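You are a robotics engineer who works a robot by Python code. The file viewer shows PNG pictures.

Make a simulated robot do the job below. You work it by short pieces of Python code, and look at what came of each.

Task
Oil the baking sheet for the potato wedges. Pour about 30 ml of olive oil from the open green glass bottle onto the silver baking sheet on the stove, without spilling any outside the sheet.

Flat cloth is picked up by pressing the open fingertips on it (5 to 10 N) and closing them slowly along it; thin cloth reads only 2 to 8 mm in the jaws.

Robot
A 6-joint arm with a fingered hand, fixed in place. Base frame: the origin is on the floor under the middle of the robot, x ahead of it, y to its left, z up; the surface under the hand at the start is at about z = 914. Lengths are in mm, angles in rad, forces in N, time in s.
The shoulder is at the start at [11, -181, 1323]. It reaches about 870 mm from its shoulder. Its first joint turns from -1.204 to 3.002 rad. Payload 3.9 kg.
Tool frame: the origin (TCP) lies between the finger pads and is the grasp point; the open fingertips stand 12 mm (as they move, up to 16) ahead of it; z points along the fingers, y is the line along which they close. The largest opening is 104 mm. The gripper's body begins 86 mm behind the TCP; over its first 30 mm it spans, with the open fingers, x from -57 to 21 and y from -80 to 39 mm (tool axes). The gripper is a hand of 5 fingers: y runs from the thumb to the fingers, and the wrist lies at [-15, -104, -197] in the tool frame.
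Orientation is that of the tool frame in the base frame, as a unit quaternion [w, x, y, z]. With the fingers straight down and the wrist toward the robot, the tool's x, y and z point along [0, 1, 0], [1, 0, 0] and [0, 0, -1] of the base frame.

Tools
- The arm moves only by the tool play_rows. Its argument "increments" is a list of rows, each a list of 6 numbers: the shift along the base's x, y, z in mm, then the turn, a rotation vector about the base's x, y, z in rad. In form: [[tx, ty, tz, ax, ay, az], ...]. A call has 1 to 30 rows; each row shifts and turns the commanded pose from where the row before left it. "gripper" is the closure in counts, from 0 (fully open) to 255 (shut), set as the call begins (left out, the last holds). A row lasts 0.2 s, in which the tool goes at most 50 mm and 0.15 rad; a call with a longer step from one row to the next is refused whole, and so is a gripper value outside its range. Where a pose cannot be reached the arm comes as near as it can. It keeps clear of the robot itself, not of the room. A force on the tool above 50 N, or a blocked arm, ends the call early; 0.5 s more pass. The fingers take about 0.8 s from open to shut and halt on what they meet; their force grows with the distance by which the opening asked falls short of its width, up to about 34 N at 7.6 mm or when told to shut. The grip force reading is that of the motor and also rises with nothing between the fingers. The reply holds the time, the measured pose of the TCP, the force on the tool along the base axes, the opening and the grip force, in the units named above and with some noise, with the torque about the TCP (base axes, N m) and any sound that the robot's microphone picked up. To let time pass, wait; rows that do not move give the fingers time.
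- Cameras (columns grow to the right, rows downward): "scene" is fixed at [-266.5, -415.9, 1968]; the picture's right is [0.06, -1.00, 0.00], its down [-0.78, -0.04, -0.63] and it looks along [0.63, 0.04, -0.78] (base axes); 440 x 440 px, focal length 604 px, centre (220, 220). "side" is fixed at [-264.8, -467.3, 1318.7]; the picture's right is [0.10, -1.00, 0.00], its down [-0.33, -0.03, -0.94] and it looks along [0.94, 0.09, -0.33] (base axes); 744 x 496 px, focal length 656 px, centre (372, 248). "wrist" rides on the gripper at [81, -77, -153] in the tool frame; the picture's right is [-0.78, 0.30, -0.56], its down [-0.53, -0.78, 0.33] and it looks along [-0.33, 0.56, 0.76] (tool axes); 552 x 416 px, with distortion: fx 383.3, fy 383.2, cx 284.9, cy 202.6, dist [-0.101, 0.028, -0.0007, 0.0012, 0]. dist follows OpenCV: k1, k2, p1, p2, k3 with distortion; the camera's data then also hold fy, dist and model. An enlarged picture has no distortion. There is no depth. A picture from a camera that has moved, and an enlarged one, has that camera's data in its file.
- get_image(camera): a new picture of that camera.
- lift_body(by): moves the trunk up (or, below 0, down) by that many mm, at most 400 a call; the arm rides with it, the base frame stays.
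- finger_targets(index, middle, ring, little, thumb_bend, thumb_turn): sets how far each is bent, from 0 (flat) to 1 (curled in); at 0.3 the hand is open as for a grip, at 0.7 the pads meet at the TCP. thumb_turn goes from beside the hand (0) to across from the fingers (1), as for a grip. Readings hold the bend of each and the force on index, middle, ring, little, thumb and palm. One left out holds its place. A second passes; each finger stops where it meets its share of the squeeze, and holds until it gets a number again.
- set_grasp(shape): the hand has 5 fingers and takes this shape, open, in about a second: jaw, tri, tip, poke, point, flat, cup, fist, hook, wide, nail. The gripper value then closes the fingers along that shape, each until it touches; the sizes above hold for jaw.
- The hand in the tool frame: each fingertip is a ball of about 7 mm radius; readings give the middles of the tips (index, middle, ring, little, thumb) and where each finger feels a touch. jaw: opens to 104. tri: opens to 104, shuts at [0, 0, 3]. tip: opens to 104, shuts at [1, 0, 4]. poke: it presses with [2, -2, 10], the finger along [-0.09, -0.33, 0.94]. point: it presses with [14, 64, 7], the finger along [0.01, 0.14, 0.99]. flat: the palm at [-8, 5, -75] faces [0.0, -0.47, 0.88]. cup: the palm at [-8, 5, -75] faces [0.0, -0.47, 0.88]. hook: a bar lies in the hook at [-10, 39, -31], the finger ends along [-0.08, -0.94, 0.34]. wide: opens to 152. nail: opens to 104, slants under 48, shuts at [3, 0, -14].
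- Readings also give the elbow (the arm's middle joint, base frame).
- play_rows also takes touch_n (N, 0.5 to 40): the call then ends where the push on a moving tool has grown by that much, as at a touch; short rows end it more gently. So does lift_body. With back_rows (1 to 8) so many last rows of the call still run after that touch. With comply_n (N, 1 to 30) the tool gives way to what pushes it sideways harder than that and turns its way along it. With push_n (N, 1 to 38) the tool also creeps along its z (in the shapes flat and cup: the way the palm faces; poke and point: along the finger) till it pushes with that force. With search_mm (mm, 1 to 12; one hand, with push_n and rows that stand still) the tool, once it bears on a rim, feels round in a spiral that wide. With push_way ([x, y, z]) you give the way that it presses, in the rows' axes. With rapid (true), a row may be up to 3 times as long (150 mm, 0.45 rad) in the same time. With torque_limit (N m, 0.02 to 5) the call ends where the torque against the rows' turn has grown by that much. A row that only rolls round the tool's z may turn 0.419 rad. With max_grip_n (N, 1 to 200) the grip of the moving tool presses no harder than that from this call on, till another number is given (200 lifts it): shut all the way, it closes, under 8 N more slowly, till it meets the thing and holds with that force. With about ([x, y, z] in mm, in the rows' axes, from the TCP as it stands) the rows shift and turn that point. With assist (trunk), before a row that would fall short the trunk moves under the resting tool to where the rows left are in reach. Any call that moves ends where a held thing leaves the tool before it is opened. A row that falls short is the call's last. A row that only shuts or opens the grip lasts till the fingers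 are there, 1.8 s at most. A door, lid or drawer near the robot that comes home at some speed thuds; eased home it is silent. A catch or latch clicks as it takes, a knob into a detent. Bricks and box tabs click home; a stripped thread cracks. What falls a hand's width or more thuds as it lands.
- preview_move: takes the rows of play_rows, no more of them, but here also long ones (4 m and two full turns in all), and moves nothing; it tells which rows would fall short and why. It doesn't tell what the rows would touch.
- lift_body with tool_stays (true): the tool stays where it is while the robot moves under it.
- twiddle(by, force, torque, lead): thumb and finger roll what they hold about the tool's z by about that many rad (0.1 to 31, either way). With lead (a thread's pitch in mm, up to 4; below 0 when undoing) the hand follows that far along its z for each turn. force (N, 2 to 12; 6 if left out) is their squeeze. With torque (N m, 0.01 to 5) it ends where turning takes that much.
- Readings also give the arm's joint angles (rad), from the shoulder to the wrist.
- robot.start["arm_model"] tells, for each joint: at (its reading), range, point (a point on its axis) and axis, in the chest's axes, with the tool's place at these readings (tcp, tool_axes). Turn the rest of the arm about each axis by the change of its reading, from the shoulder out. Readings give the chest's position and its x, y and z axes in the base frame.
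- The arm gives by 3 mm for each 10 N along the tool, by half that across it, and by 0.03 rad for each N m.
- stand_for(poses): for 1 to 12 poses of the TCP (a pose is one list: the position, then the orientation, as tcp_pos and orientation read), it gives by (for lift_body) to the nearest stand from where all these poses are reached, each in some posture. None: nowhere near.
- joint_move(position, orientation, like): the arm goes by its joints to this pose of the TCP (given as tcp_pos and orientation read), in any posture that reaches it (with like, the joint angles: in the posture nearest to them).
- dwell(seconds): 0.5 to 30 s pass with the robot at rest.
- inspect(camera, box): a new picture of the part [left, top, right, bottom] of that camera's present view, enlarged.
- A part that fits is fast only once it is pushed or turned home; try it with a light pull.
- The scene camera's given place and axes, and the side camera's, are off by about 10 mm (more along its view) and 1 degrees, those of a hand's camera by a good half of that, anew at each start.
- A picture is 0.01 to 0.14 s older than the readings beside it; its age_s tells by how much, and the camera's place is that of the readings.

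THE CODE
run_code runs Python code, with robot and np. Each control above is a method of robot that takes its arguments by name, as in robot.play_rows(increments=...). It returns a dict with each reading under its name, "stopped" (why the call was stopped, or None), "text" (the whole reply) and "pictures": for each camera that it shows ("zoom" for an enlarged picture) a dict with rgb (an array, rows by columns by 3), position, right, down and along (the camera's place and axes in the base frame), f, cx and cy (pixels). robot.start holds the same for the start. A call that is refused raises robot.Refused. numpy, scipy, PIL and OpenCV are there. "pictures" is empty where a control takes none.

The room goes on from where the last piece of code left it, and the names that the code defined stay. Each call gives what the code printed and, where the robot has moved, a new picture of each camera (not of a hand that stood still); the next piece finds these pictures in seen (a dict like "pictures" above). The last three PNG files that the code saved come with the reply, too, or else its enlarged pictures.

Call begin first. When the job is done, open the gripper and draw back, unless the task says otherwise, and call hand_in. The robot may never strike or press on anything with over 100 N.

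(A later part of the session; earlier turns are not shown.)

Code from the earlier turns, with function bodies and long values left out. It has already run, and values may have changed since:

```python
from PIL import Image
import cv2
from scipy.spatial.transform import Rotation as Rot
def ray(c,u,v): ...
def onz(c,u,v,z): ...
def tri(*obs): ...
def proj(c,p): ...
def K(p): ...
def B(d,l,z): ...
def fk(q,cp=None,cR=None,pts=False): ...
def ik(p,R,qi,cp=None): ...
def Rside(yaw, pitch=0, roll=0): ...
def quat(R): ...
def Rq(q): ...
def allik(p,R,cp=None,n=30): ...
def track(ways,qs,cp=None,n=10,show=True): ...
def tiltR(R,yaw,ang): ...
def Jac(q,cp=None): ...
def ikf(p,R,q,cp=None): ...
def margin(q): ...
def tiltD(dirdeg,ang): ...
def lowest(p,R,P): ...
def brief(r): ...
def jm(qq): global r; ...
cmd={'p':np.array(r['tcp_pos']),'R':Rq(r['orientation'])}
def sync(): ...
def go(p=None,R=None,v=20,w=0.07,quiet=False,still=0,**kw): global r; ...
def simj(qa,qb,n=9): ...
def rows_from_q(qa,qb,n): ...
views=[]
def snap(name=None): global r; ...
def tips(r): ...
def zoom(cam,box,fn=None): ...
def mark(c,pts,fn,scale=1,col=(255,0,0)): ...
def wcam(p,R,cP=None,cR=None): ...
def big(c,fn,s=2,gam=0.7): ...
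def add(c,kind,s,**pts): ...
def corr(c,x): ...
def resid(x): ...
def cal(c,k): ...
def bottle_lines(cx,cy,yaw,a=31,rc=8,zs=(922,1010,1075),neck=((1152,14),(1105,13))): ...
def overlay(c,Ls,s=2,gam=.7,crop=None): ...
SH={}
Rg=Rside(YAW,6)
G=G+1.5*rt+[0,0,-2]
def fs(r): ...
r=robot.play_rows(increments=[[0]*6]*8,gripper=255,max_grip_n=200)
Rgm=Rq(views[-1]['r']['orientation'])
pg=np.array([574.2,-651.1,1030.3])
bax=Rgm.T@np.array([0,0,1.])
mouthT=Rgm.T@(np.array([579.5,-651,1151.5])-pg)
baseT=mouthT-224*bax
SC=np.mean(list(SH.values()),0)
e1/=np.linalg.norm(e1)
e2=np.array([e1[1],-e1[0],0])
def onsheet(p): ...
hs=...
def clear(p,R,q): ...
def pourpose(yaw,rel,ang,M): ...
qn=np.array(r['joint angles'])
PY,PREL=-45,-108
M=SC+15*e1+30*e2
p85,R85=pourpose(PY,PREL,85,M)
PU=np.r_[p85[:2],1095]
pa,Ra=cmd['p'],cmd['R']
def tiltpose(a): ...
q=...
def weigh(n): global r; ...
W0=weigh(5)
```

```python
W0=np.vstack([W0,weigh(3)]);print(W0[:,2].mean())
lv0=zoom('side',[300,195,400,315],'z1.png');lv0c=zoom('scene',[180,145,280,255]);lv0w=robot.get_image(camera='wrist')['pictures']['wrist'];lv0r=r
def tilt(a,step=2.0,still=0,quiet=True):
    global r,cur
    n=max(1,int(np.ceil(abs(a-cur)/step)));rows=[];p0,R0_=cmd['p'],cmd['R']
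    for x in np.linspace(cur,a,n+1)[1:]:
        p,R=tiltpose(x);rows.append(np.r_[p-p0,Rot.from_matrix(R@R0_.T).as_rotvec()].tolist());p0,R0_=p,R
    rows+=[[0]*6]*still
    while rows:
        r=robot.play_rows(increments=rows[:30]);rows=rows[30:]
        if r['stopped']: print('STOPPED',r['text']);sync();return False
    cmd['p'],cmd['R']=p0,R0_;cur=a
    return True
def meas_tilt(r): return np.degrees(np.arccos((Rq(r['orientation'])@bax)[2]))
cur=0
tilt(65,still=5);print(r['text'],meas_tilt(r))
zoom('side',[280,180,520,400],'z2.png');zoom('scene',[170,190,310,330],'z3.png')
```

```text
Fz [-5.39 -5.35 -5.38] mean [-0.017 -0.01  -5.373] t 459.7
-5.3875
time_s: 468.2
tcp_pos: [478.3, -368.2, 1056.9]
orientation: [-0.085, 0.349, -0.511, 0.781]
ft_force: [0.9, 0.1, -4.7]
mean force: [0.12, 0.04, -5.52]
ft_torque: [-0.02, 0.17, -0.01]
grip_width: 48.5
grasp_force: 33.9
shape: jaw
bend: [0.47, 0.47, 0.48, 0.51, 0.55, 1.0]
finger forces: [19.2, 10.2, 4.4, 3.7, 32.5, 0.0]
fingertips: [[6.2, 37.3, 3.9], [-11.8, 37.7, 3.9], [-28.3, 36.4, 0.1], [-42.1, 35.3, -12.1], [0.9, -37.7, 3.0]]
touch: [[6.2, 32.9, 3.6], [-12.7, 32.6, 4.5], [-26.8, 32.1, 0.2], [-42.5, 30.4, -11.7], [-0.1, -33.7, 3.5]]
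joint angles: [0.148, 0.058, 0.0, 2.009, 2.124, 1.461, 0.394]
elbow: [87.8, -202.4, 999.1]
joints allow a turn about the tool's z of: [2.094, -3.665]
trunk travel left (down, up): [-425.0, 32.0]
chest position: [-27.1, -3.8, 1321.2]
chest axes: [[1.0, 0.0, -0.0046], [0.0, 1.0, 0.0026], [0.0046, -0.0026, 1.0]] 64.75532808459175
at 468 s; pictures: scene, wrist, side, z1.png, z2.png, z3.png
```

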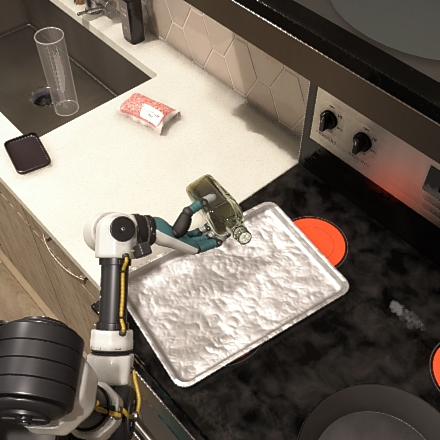

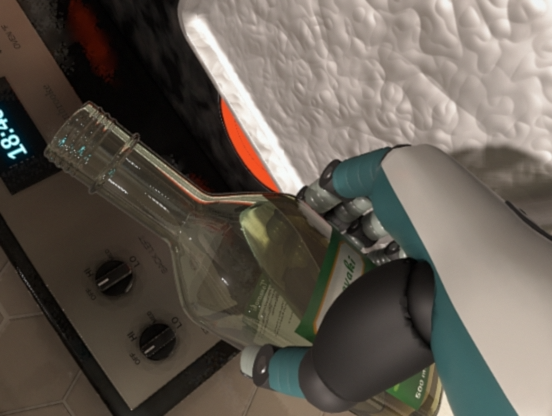

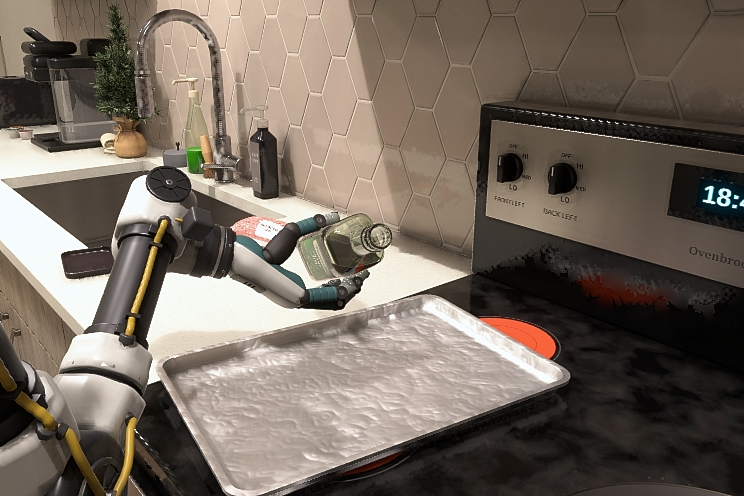

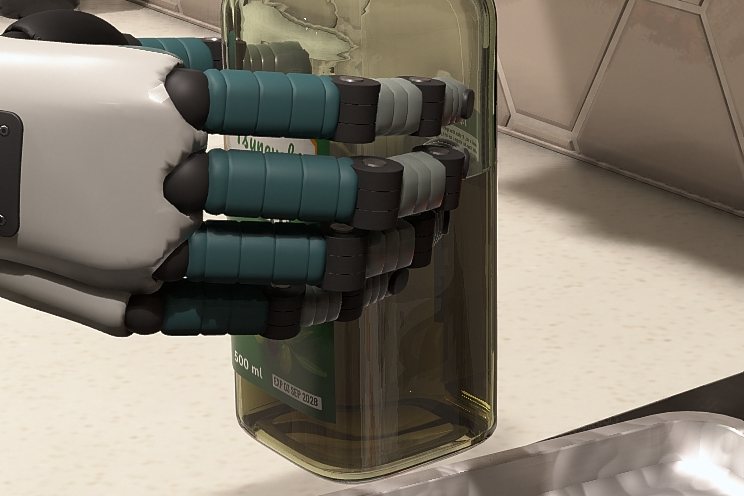

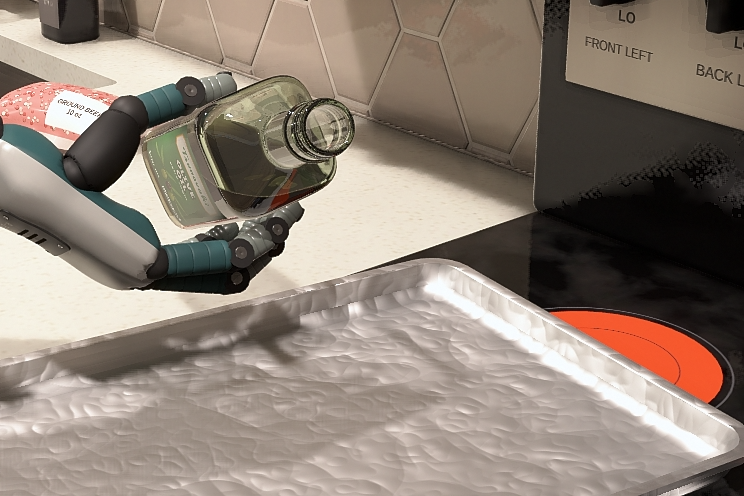

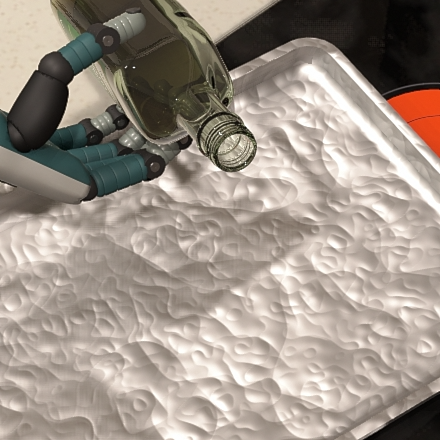

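```python
print('mouth tri',onsheet(tri((cal(seen['side'],'s'),379,237),(cal(seen['scene'],'c'),245,238))[0]),'model',onsheet(np.array(r['tcp_pos'])+Rq(r['orientation'])@mouthT))
g=np.arange(-30,30.01,1.0);gx,gy,gz=np.meshgrid(g,g,np.arange(6.5,224,1.0),indexing='ij')
def inside(x,y,z,a=29.5,rc=7,rn=10.5):
    t=np.clip((z-130)/(168-130),0,1);aa=a+(rn-a)*t;rr=rc+(rn-rc)*t
    dx=np.maximum(np.abs(x)-(aa-rr),0);dy=np.maximum(np.abs(y)-(aa-rr),0);return dx*dx+dy*dy<=rr*rr
ins=inside(gx,gy,gz);VX,VY,VZ=gx[ins],gy[ins],gz[ins];print('cap',ins.sum()/1000,'V at 82',(VZ<82).sum()/1000)
def cap(a,phi=18):
    a=np.radians(a);u=VX*np.cos(np.radians(phi))+VY*np.sin(np.radians(phi))
    h=VZ*np.cos(a)-u*np.sin(a);return (h<224*np.cos(a)-10.5*np.sin(a)).sum()/1000
print([(a,round(cap(a))) for a in range(76,92)])
tilt(74,step=1,still=5);print(meas_tilt(r))
zoom('side',[310,200,430,320],'z2.png')
```

```text
mouth tri [  13.51    15.605 1102.75 ] model [  14.798   16.703 1111.163]
cap 509.118 V at 82 261.516
[(76, 448), (77, 435), (78, 420), (79, 402), (80, 382), (81, 360), (82, 336), (83, 312), (84, 288), (85, 265), (86, 241), (87, 217), (88, 194), (89, 171), (90, 148), (91, 125)]
74.23303692437786
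at 471 s; pictures: scene, wrist, side, z2.png
```

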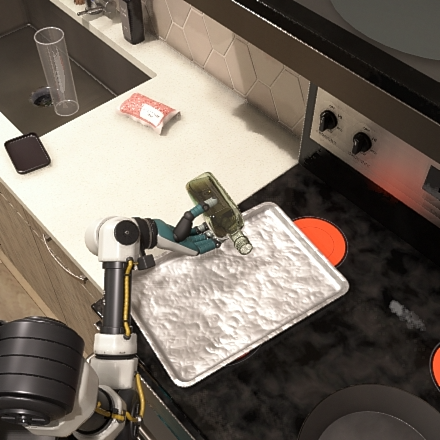

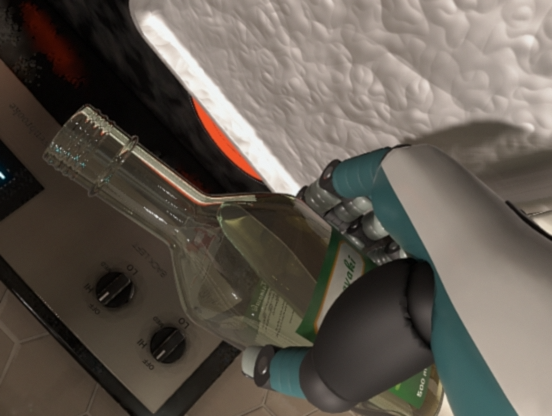

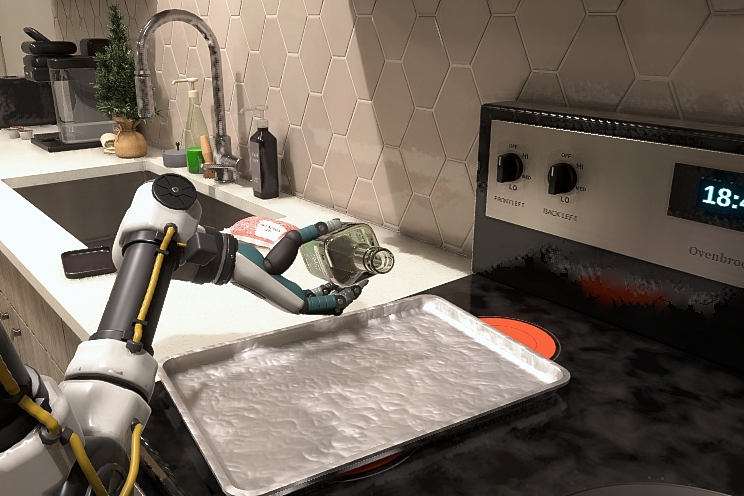

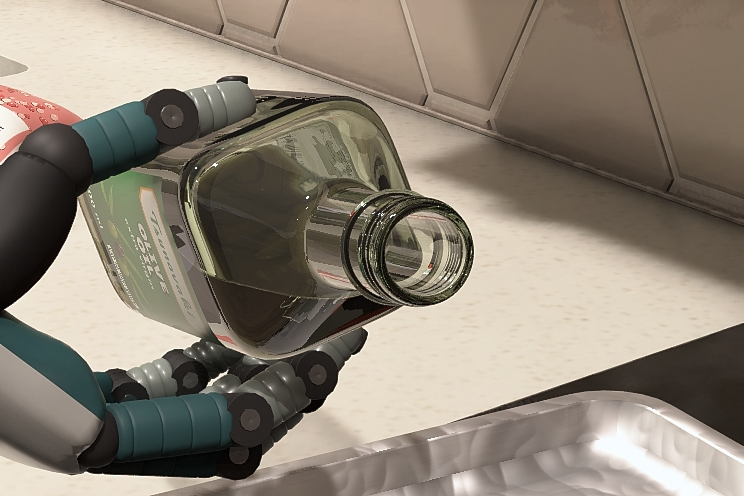

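```python
W74=weigh(4)
tilt(79,step=.5,still=8);print(meas_tilt(r),r['text'][:200])
zs_=zoom('side',[320,220,440,380],'z2.png');zw=zoom('wrist',[20,20,300,260],'z1.png');zc=zoom('scene',[190,200,300,310],'z3.png')
```

```text
Fz [-5.37 -5.36 -5.37 -5.32] mean [-0.01   0.02  -5.355] t 593.3
79.15668137330532 time_s: 597.1
tcp_pos: [478.9, -369.5, 1044.3]
orientation: [-0.161, 0.254, -0.542, 0.785]
ft_force: [0.8, -1.3, -5.7]
mean force: [0.07, 0.06, -5.42]
ft_torque: [-0.07, 0.16, -0.02]
grip_width: 48.1
at 597 s; pictures: scene, wrist, side, z2.png, z1.png, z3.png
```

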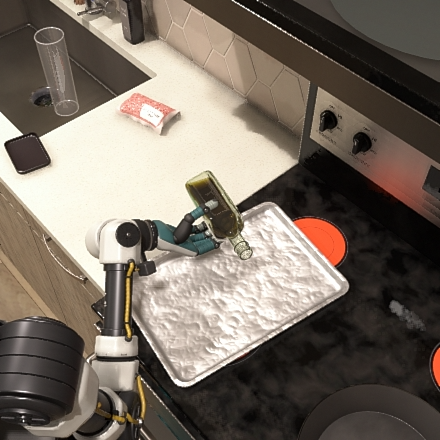

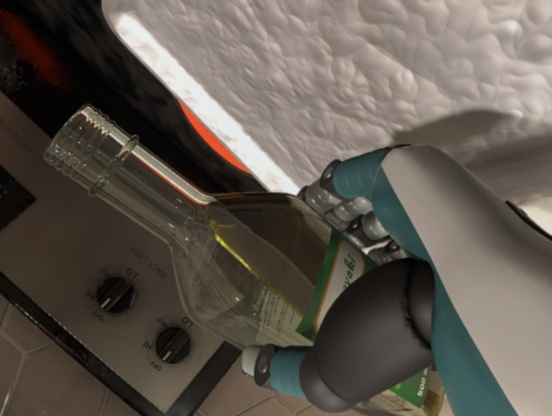

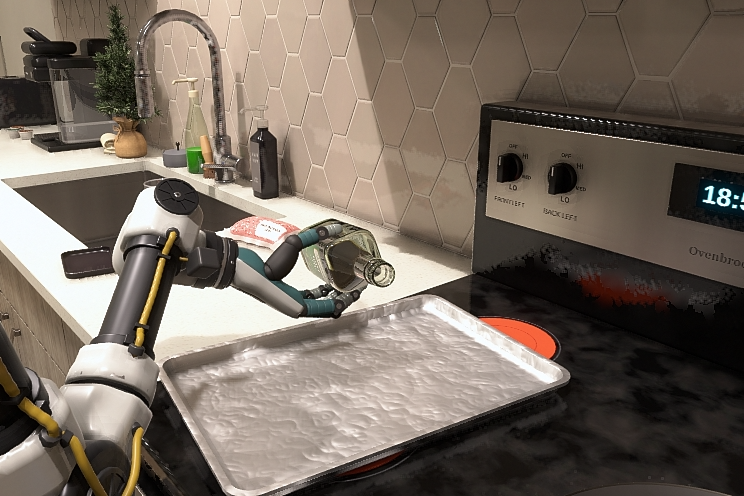

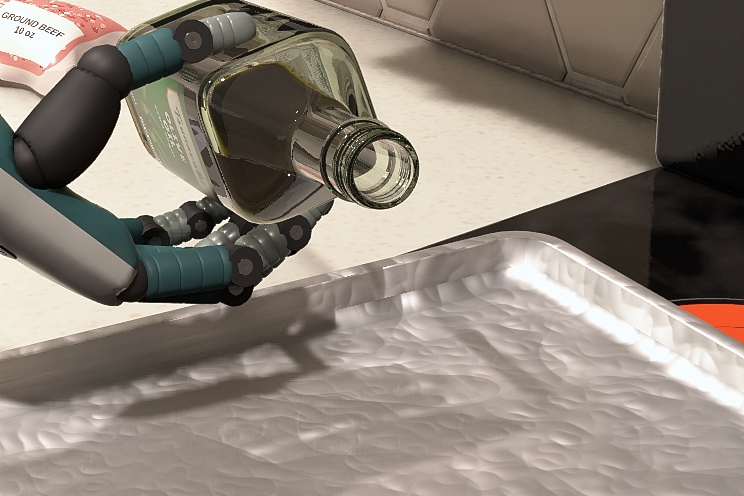

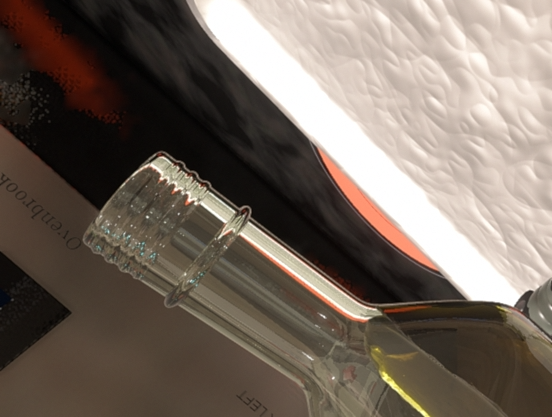

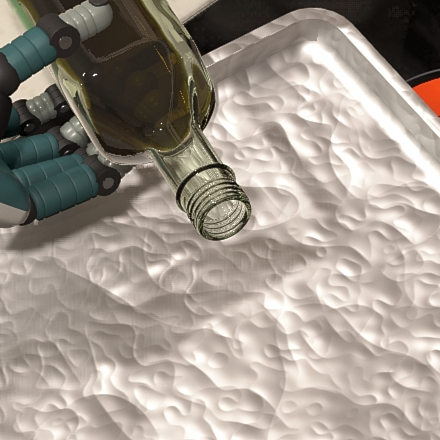

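```python
def capz(a,z,phi=18):
    a=np.radians(a);u=VX*np.cos(np.radians(phi))+VY*np.sin(np.radians(phi))
    h=VZ*np.cos(a)-u*np.sin(a);return (h<z*np.cos(a)-10.5*np.sin(a)).sum()/1000
print([(a,round(capz(a,168))) for a in range(77,86)])
def look():
    global zs_,zw,zc
    zs_=zoom('side',[330,240,440,410],'z2.png');zw=zoom('wrist',[20,20,300,260],'z1.png');zc=zoom('scene',[195,215,305,325],'z3.png')
tilt(81.5,step=.25,still=8);print(meas_tilt(r),r['mean force'])
look()
```

```text
[(77, 332), (78, 318), (79, 304), (80, 289), (81, 275), (82, 261), (83, 246), (84, 232), (85, 218)]
81.60787458480046 [-0.07, -0.12, -5.29]
at 601 s; pictures: scene, wrist, side, z2.png, z1.png, z3.png
```

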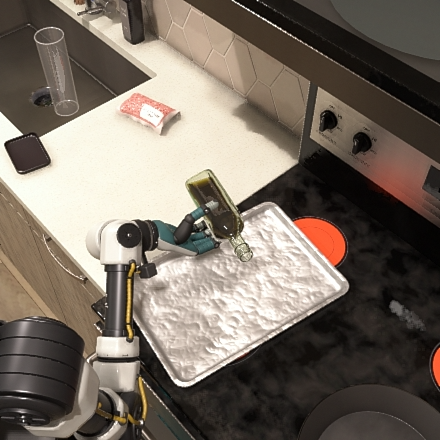

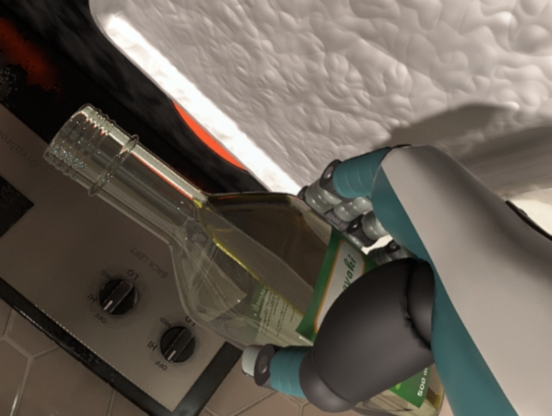

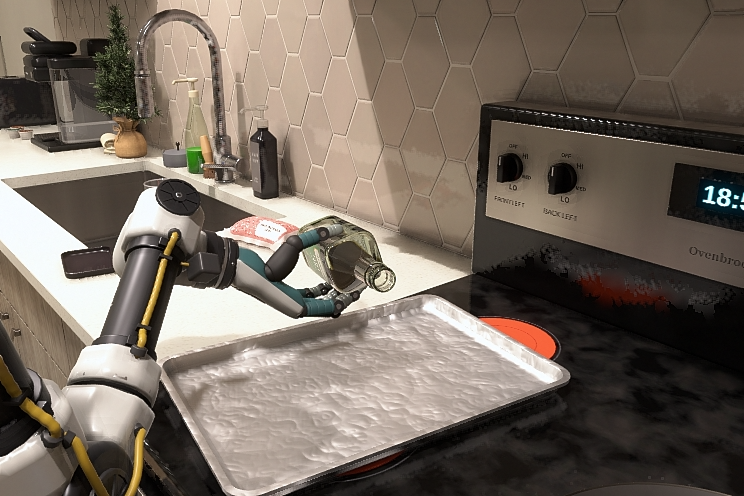

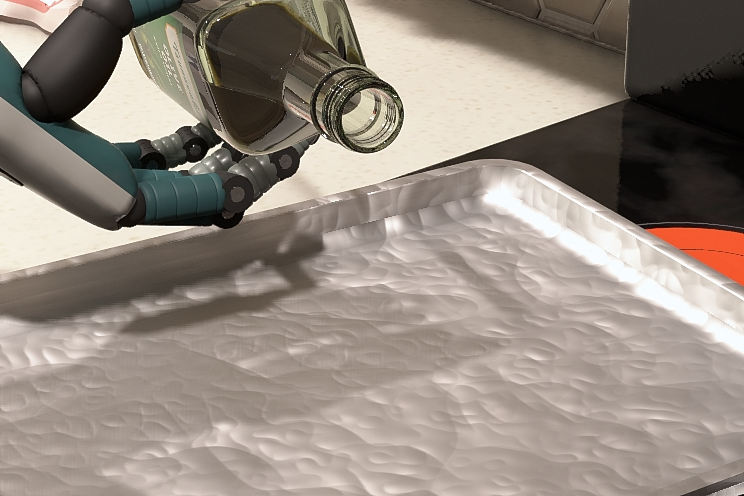

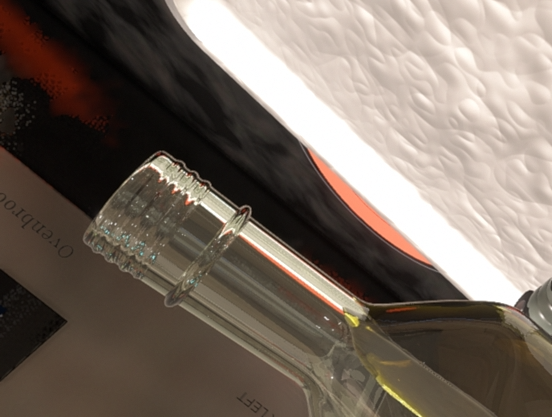

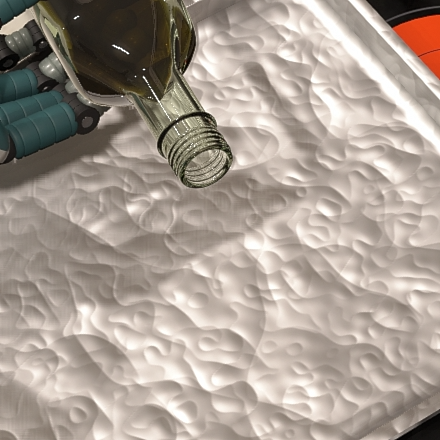

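```python
tilt(83.5,step=.2,still=10);print(meas_tilt(r),r['mean force'])
look()
```

```text
83.49479067400516 [-0.05, -0.2, -5.12]
at 605 s; pictures: scene, wrist, side, z2.png, z1.png, z3.png
```

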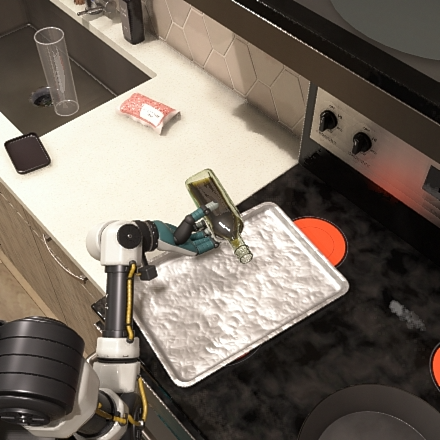

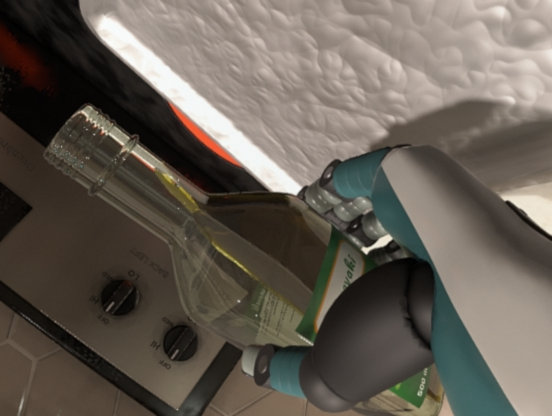

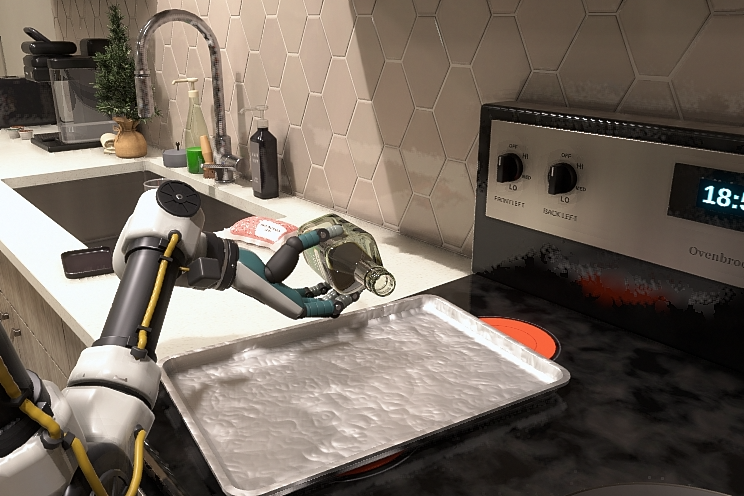

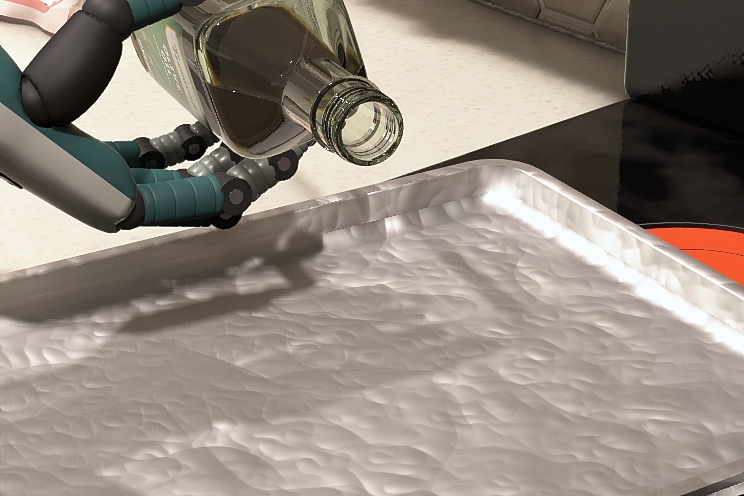

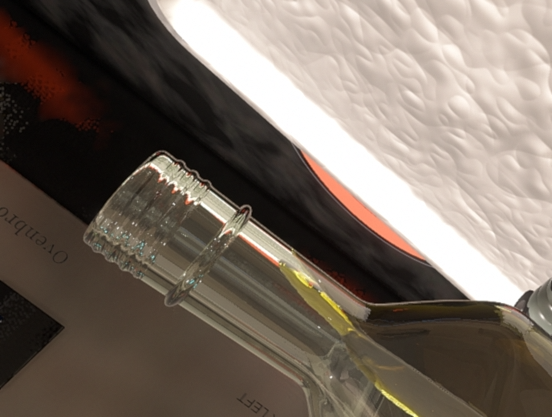

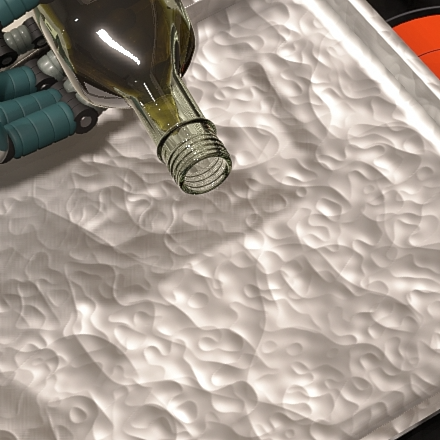

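```python
refs=[(meas_tilt(r),zw,zc)]
tilt(84.5,step=.1,still=12);print(meas_tilt(r),r['mean force'])
look();refs.append((meas_tilt(r),zw,zc))
```

```text
84.59424641265053 [0.05, -0.13, -5.55]
at 609 s; pictures: scene, wrist, side, z2.png, z1.png, z3.png
```

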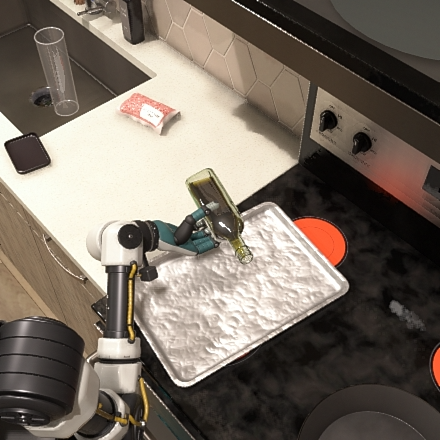

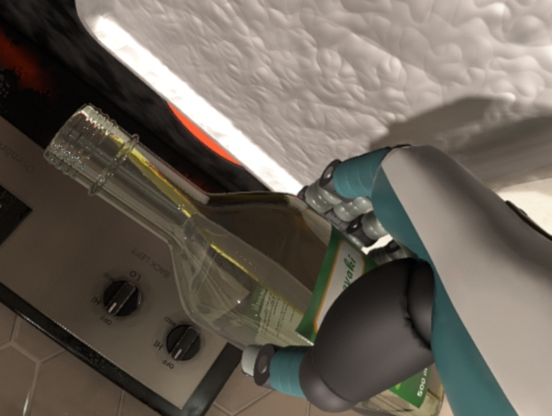

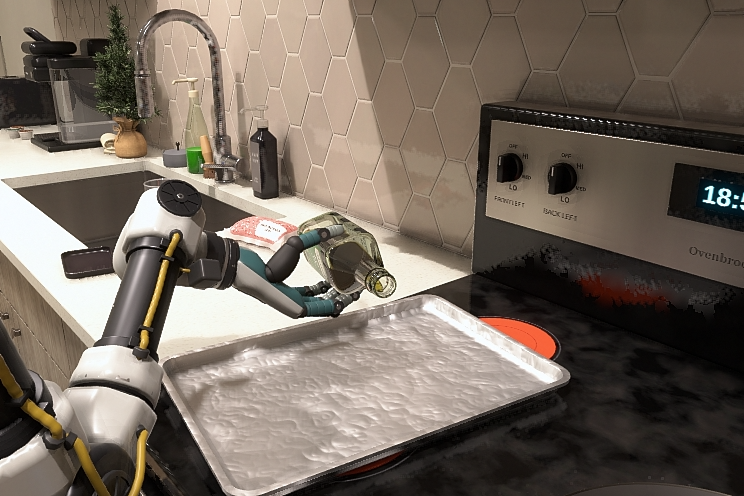

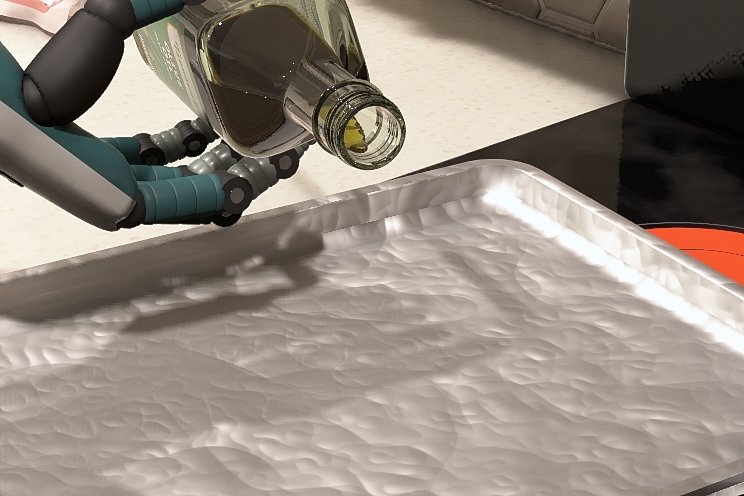

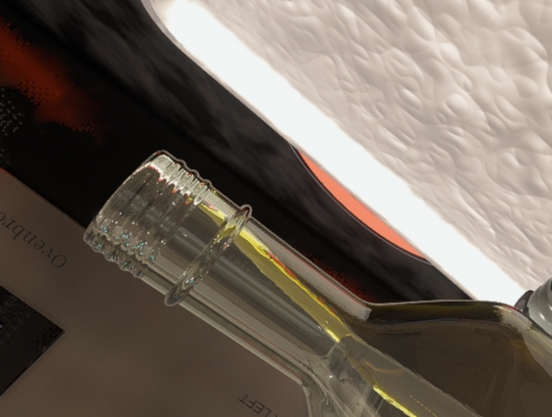

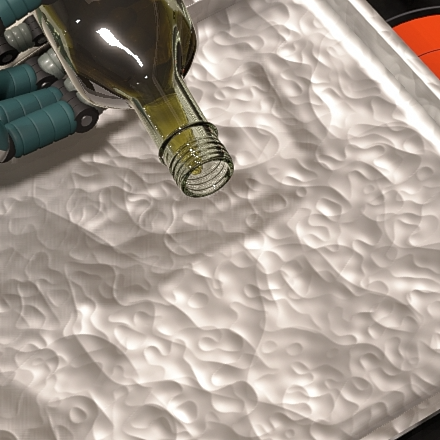

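```python
tilt(85.9,step=.2,still=8);print(meas_tilt(r),r['mean force'],r['time_s'])
look()
```

```text
86.15280702314602 [-0.25, 0.32, -5.49] 612.7
at 613 s; pictures: scene, wrist, side, z2.png, z1.png, z3.png
```

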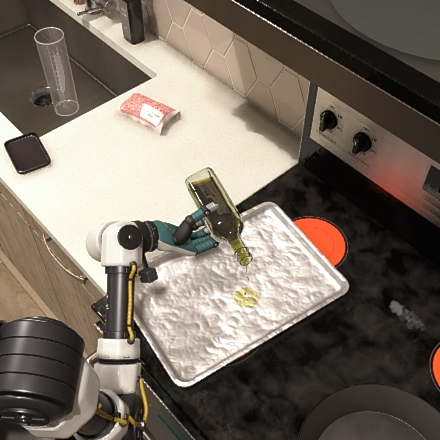

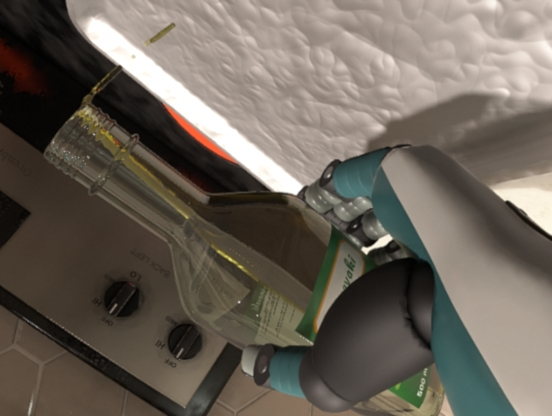

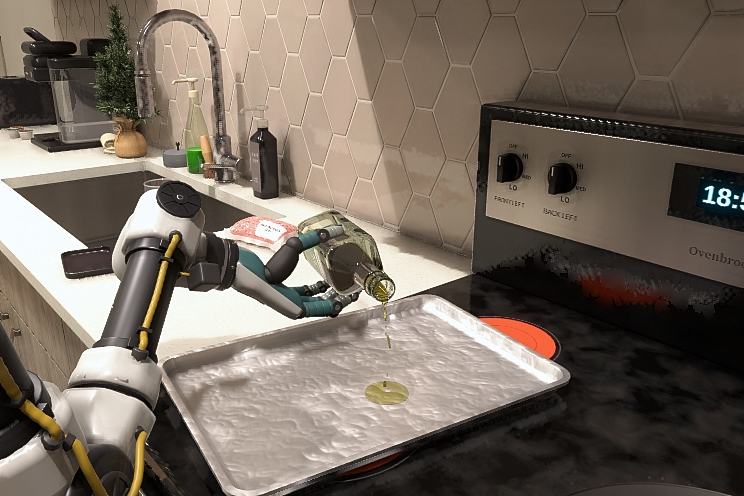

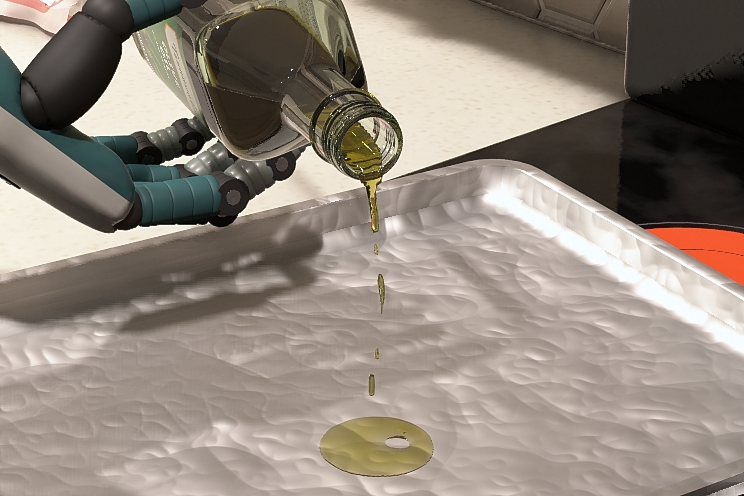

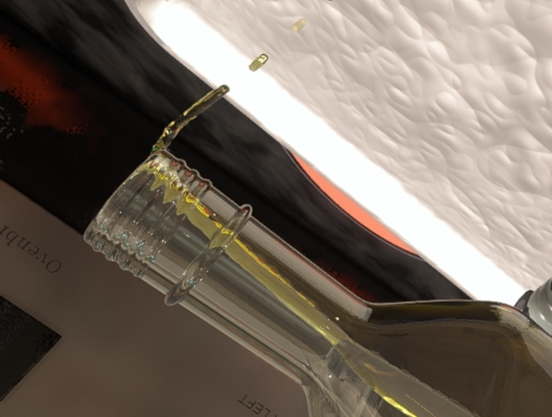

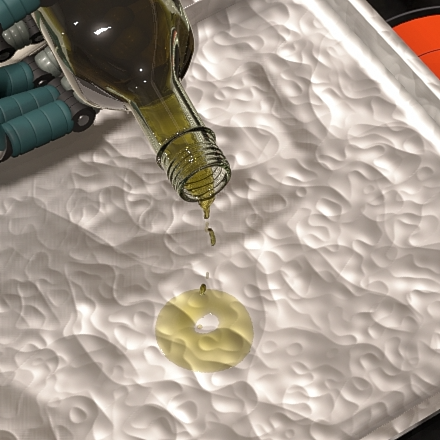

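```python
def puddle():
    z=zoom('scene',[180,240,320,360]);im=z['rgb'].astype(int);c=cal(z,'c')
    m=((im[...,0]+im[...,1])/2-im[...,2]>45)&(im[...,1]>110)&(im[...,0]-im[...,1]<40)
    m=cv2.morphologyEx(m.astype(np.uint8),cv2.MORPH_OPEN,np.ones((7,7),np.uint8))
    cs,_=cv2.findContours(m,cv2.RETR_EXTERNAL,cv2.CHAIN_APPROX_SIMPLE)
    if not cs: return 0,z
    k=max(cs,key=cv2.contourArea)[:,0];P=np.array([onz(c,u,v,931)[:2] for u,v in k],np.float32)
    return round(cv2.contourArea(P)/100,1),z
for i in range(4):
    r=robot.dwell(seconds=2);print(r['time_s'],round(meas_tilt(r),2),r['mean force'],puddle()[0])
look()
```

```text
617.5 86.15 [-0.17, 0.08, -5.35] 59.5
619.5 86.15 [-0.16, -0.06, -5.2] 70.7
621.6 86.15 [0.03, -0.07, -5.2] 78.1
623.7 86.15 [-0.23, 0.12, -5.35] 84.0
at 624 s; pictures: scene, wrist, side, z2.png, z1.png, z3.png
```

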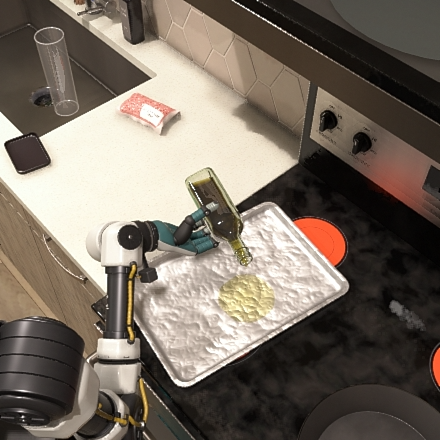

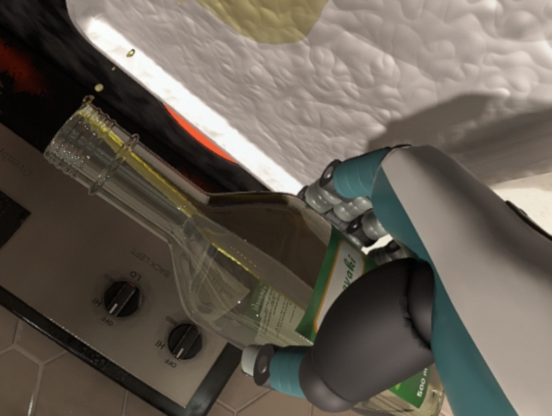

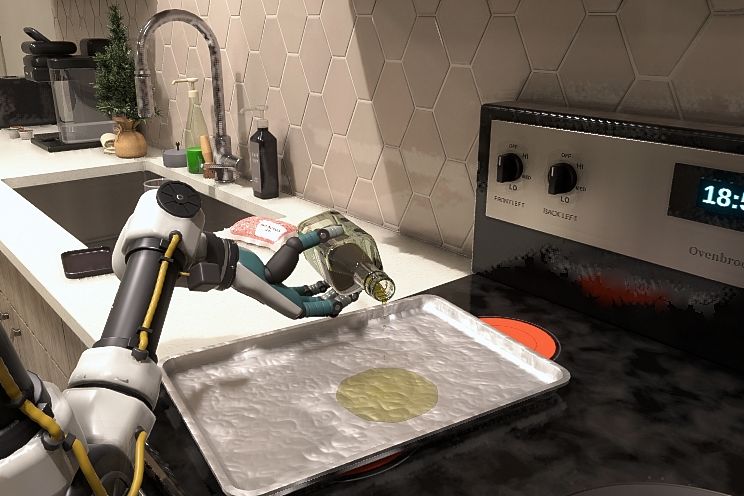

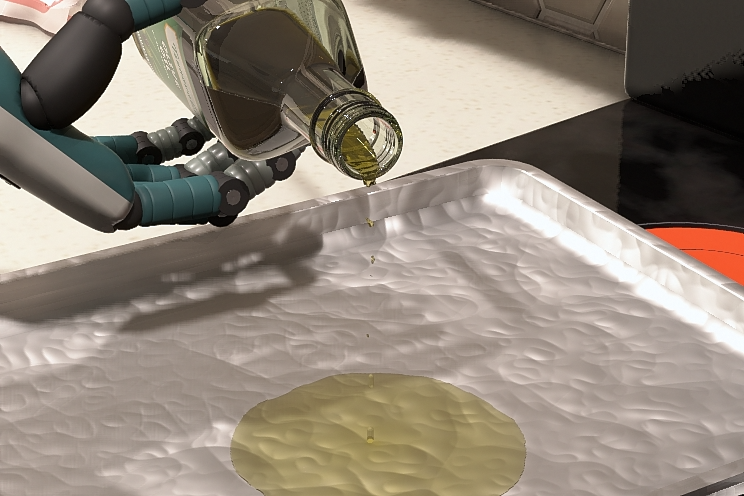

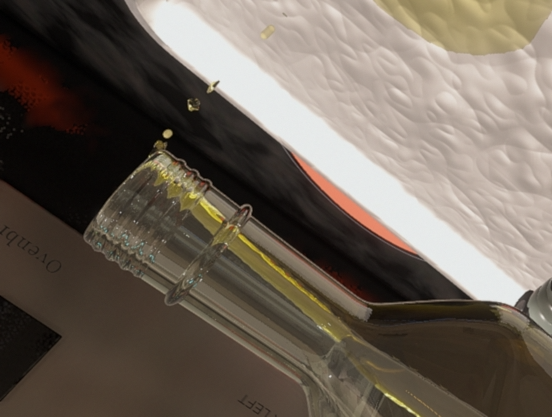

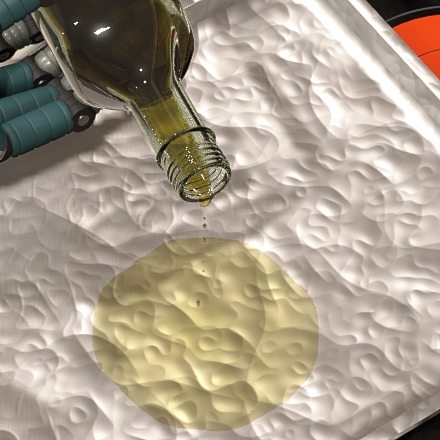

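```python
tilt(84.2,step=.4,still=10);r=robot.dwell(seconds=4);print(meas_tilt(r),puddle()[0])
look();g1=(meas_tilt(r),zw,zc)
W1=weigh(4);print(puddle()[0],meas_tilt(r))
Image.fromarray(np.hstack([refs[0][1]['rgb'][130:380,60:420],g1[1]['rgb'][130:380,60:420],refs[1][1]['rgb'][130:380,60:420]])).resize((1620,375),Image.LANCZOS).save('z1.png')
Image.fromarray(np.hstack([refs[0][2]['rgb'][60:220,110:270],g1[2]['rgb'][60:220,110:270],refs[1][2]['rgb'][60:220,110:270]])).resize((1440,480),Image.LANCZOS).save('z3.png')
```

```text
84.68896281827061 95.9
Fz [-5.14 -5.16 -5.04 -5.08] mean [ 0.     0.002 -5.105] t 755.5
106.5 84.68896281827061
at 756 s; pictures: scene, wrist, side, z2.png, z1.png, z3.png
```

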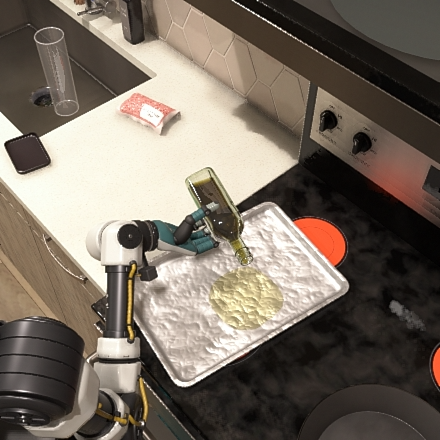

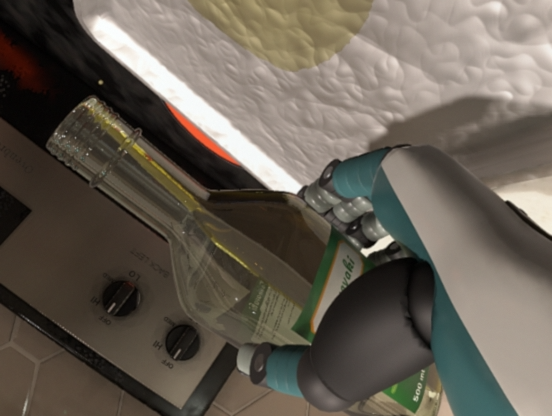

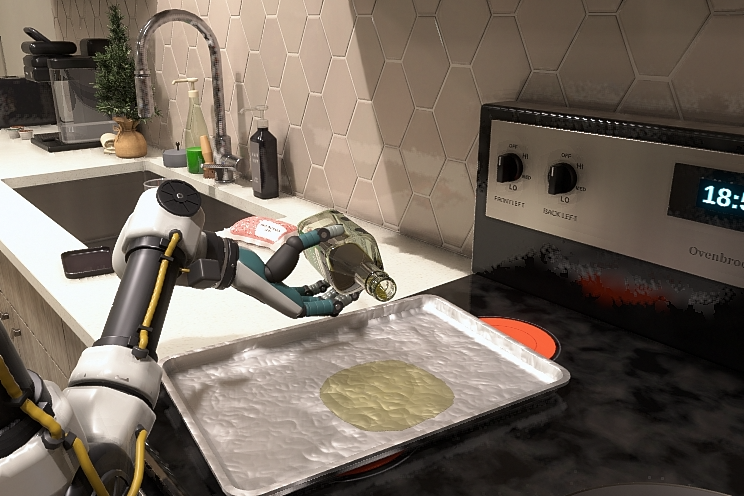

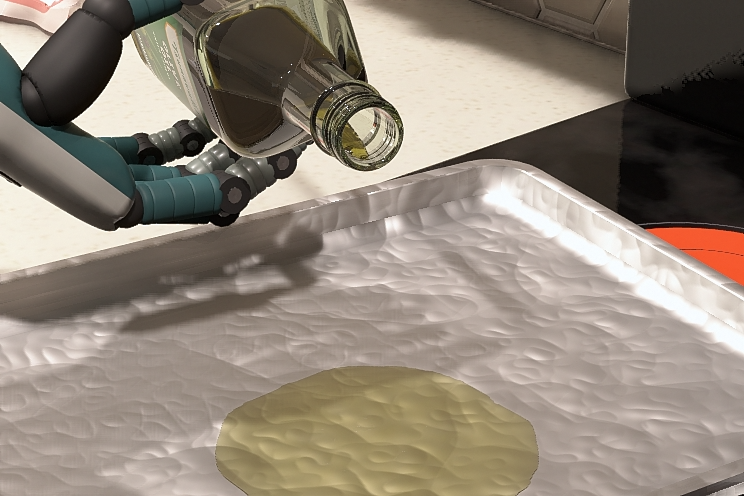

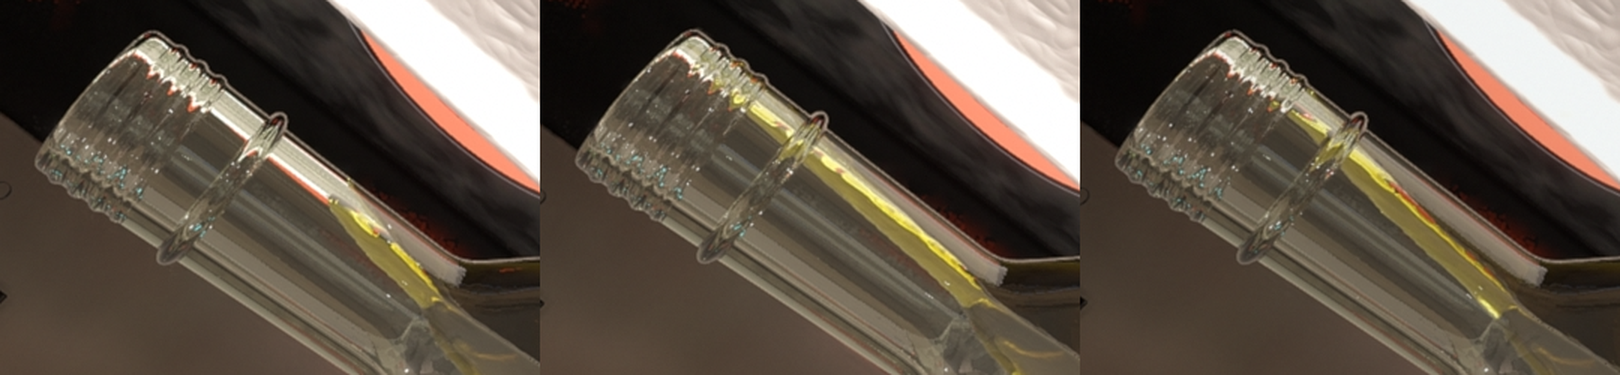

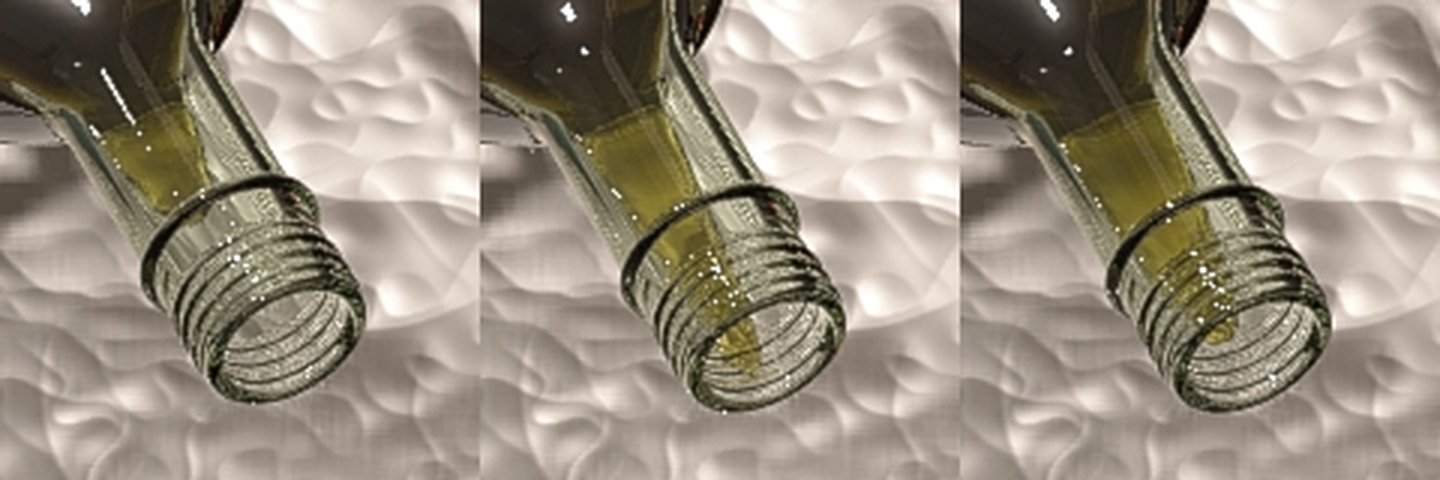

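```python
tilt(78,step=2);tilt(60,step=2,still=5);print(meas_tilt(r));fs(r)
r=robot.dwell(seconds=5)
a,z=puddle();print(a);Image.fromarray(z['rgb']).save('z1.png')
zoom('side',[290,200,480,440],'z2.png')
```

```text
60.342479709041974
48.2 33.6 [20.2, 13.0, 4.1, 3.0, 35.8, 0.0] [[5.6, 36.6, 3.5], [-12.4, 36.1, 3.7], [-28.2, 34.9, -0.2], [-43.3, 34.1, -11.3], [1.9, -36.8, 2.7]] [-0.3, 0.1, -5.1] [-0.06, 0.13, 0.04] [-0.1, -0.12, -4.78]
89.7
at 765 s; pictures: scene, wrist, side, z1.png, z2.png
```

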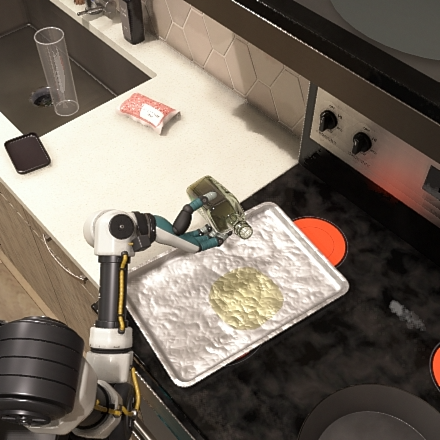

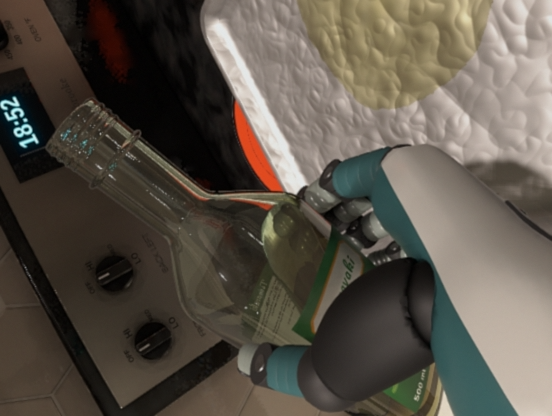

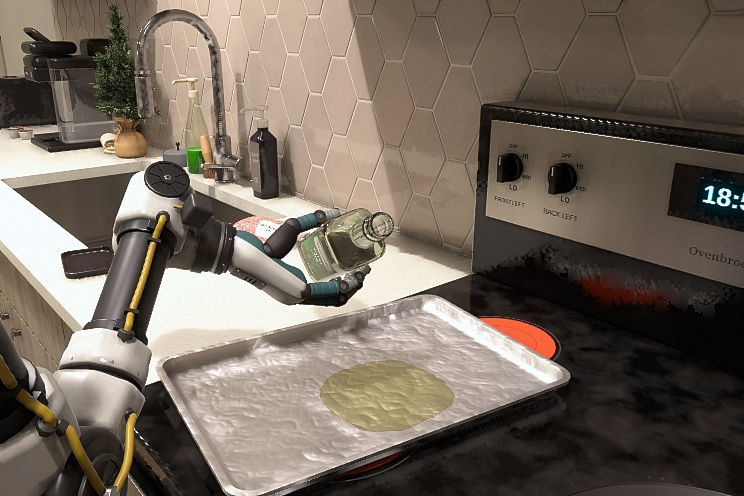

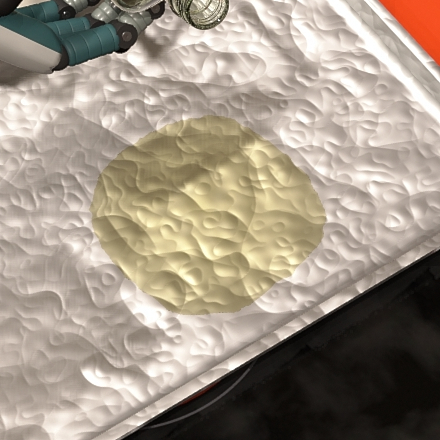

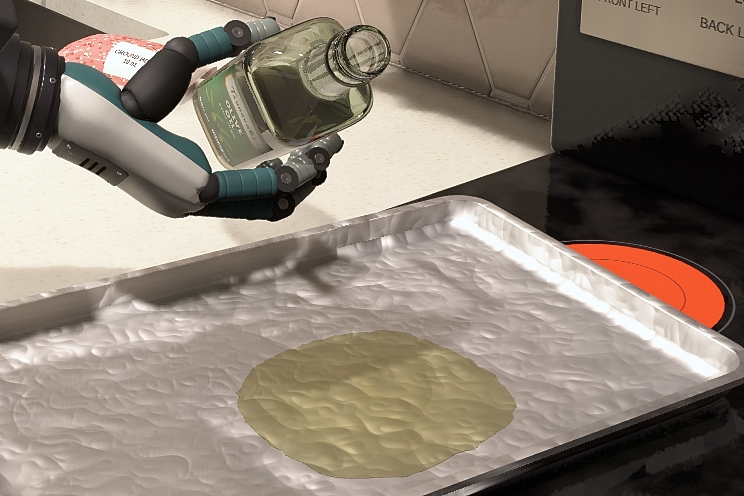

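```python
tilt(0,step=2,still=5);brief(r);print(lv0r['tcp_pos'],lv0r['orientation'])
r=robot.dwell(seconds=3)
lv1=zoom('side',[300,195,400,315]);lv1c=zoom('scene',[180,145,280,255]);lv1w=robot.get_image(camera='wrist')['pictures']['wrist']
Image.fromarray(np.hstack([lv0['rgb'][:,200:560],lv1['rgb'][:,200:560]])).resize((1440,992),Image.LANCZOS).save('z1.png')
Image.fromarray(np.hstack([lv0c['rgb'],lv1c['rgb']])).resize((1320,660),Image.LANCZOS).save('z2.png')
Image.fromarray(np.hstack([lv0w['rgb'],lv1w['rgb']])).save('z3.png')
W2=weigh(6)
d=W2[:,2].mean()-W0[:,2].mean();print('dF',d,'ml',d/9.81/0.915*1000);fs(r)
```

```text
stop None t 772.0 p [478.0, -369.7, 1096.3] o [0.253, 0.688, -0.283, 0.619] F [-0.1, 0.3, -5.3] T [0.02, 0.01, 0.02] w 47.5 33.9 q [0.215, -0.079, 0.0, 1.965, 1.648, 1.471, -0.682] chest [-27.1, -3.5, 1321.2] [-0.06, 0.2, -5.06]
[479.1, -369.2, 1095.6] [0.255, 0.689, -0.281, 0.617]
Fz [-5.08 -5.05 -5.   -5.03 -5.02 -5.07] mean [-0.025 -0.007 -5.042] t 957.0
dF 0.3458333333333332 ml 38.52802519268653
47.3 34.3 [20.0, 12.2, 3.8, 2.8, 38.3, 0.0] [[5.5, 35.7, 3.9], [-12.3, 36.2, 4.4], [-28.2, 34.5, 0.9], [-42.7, 32.2, -11.3], [1.9, -36.8, 2.7]] [0.9, 0.0, -5.5] [0.01, 0.04, -0.04] [-0.06, -0.01, -5.07]
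at 957 s; pictures: scene, wrist, side, z1.png, z2.png, z3.png
```

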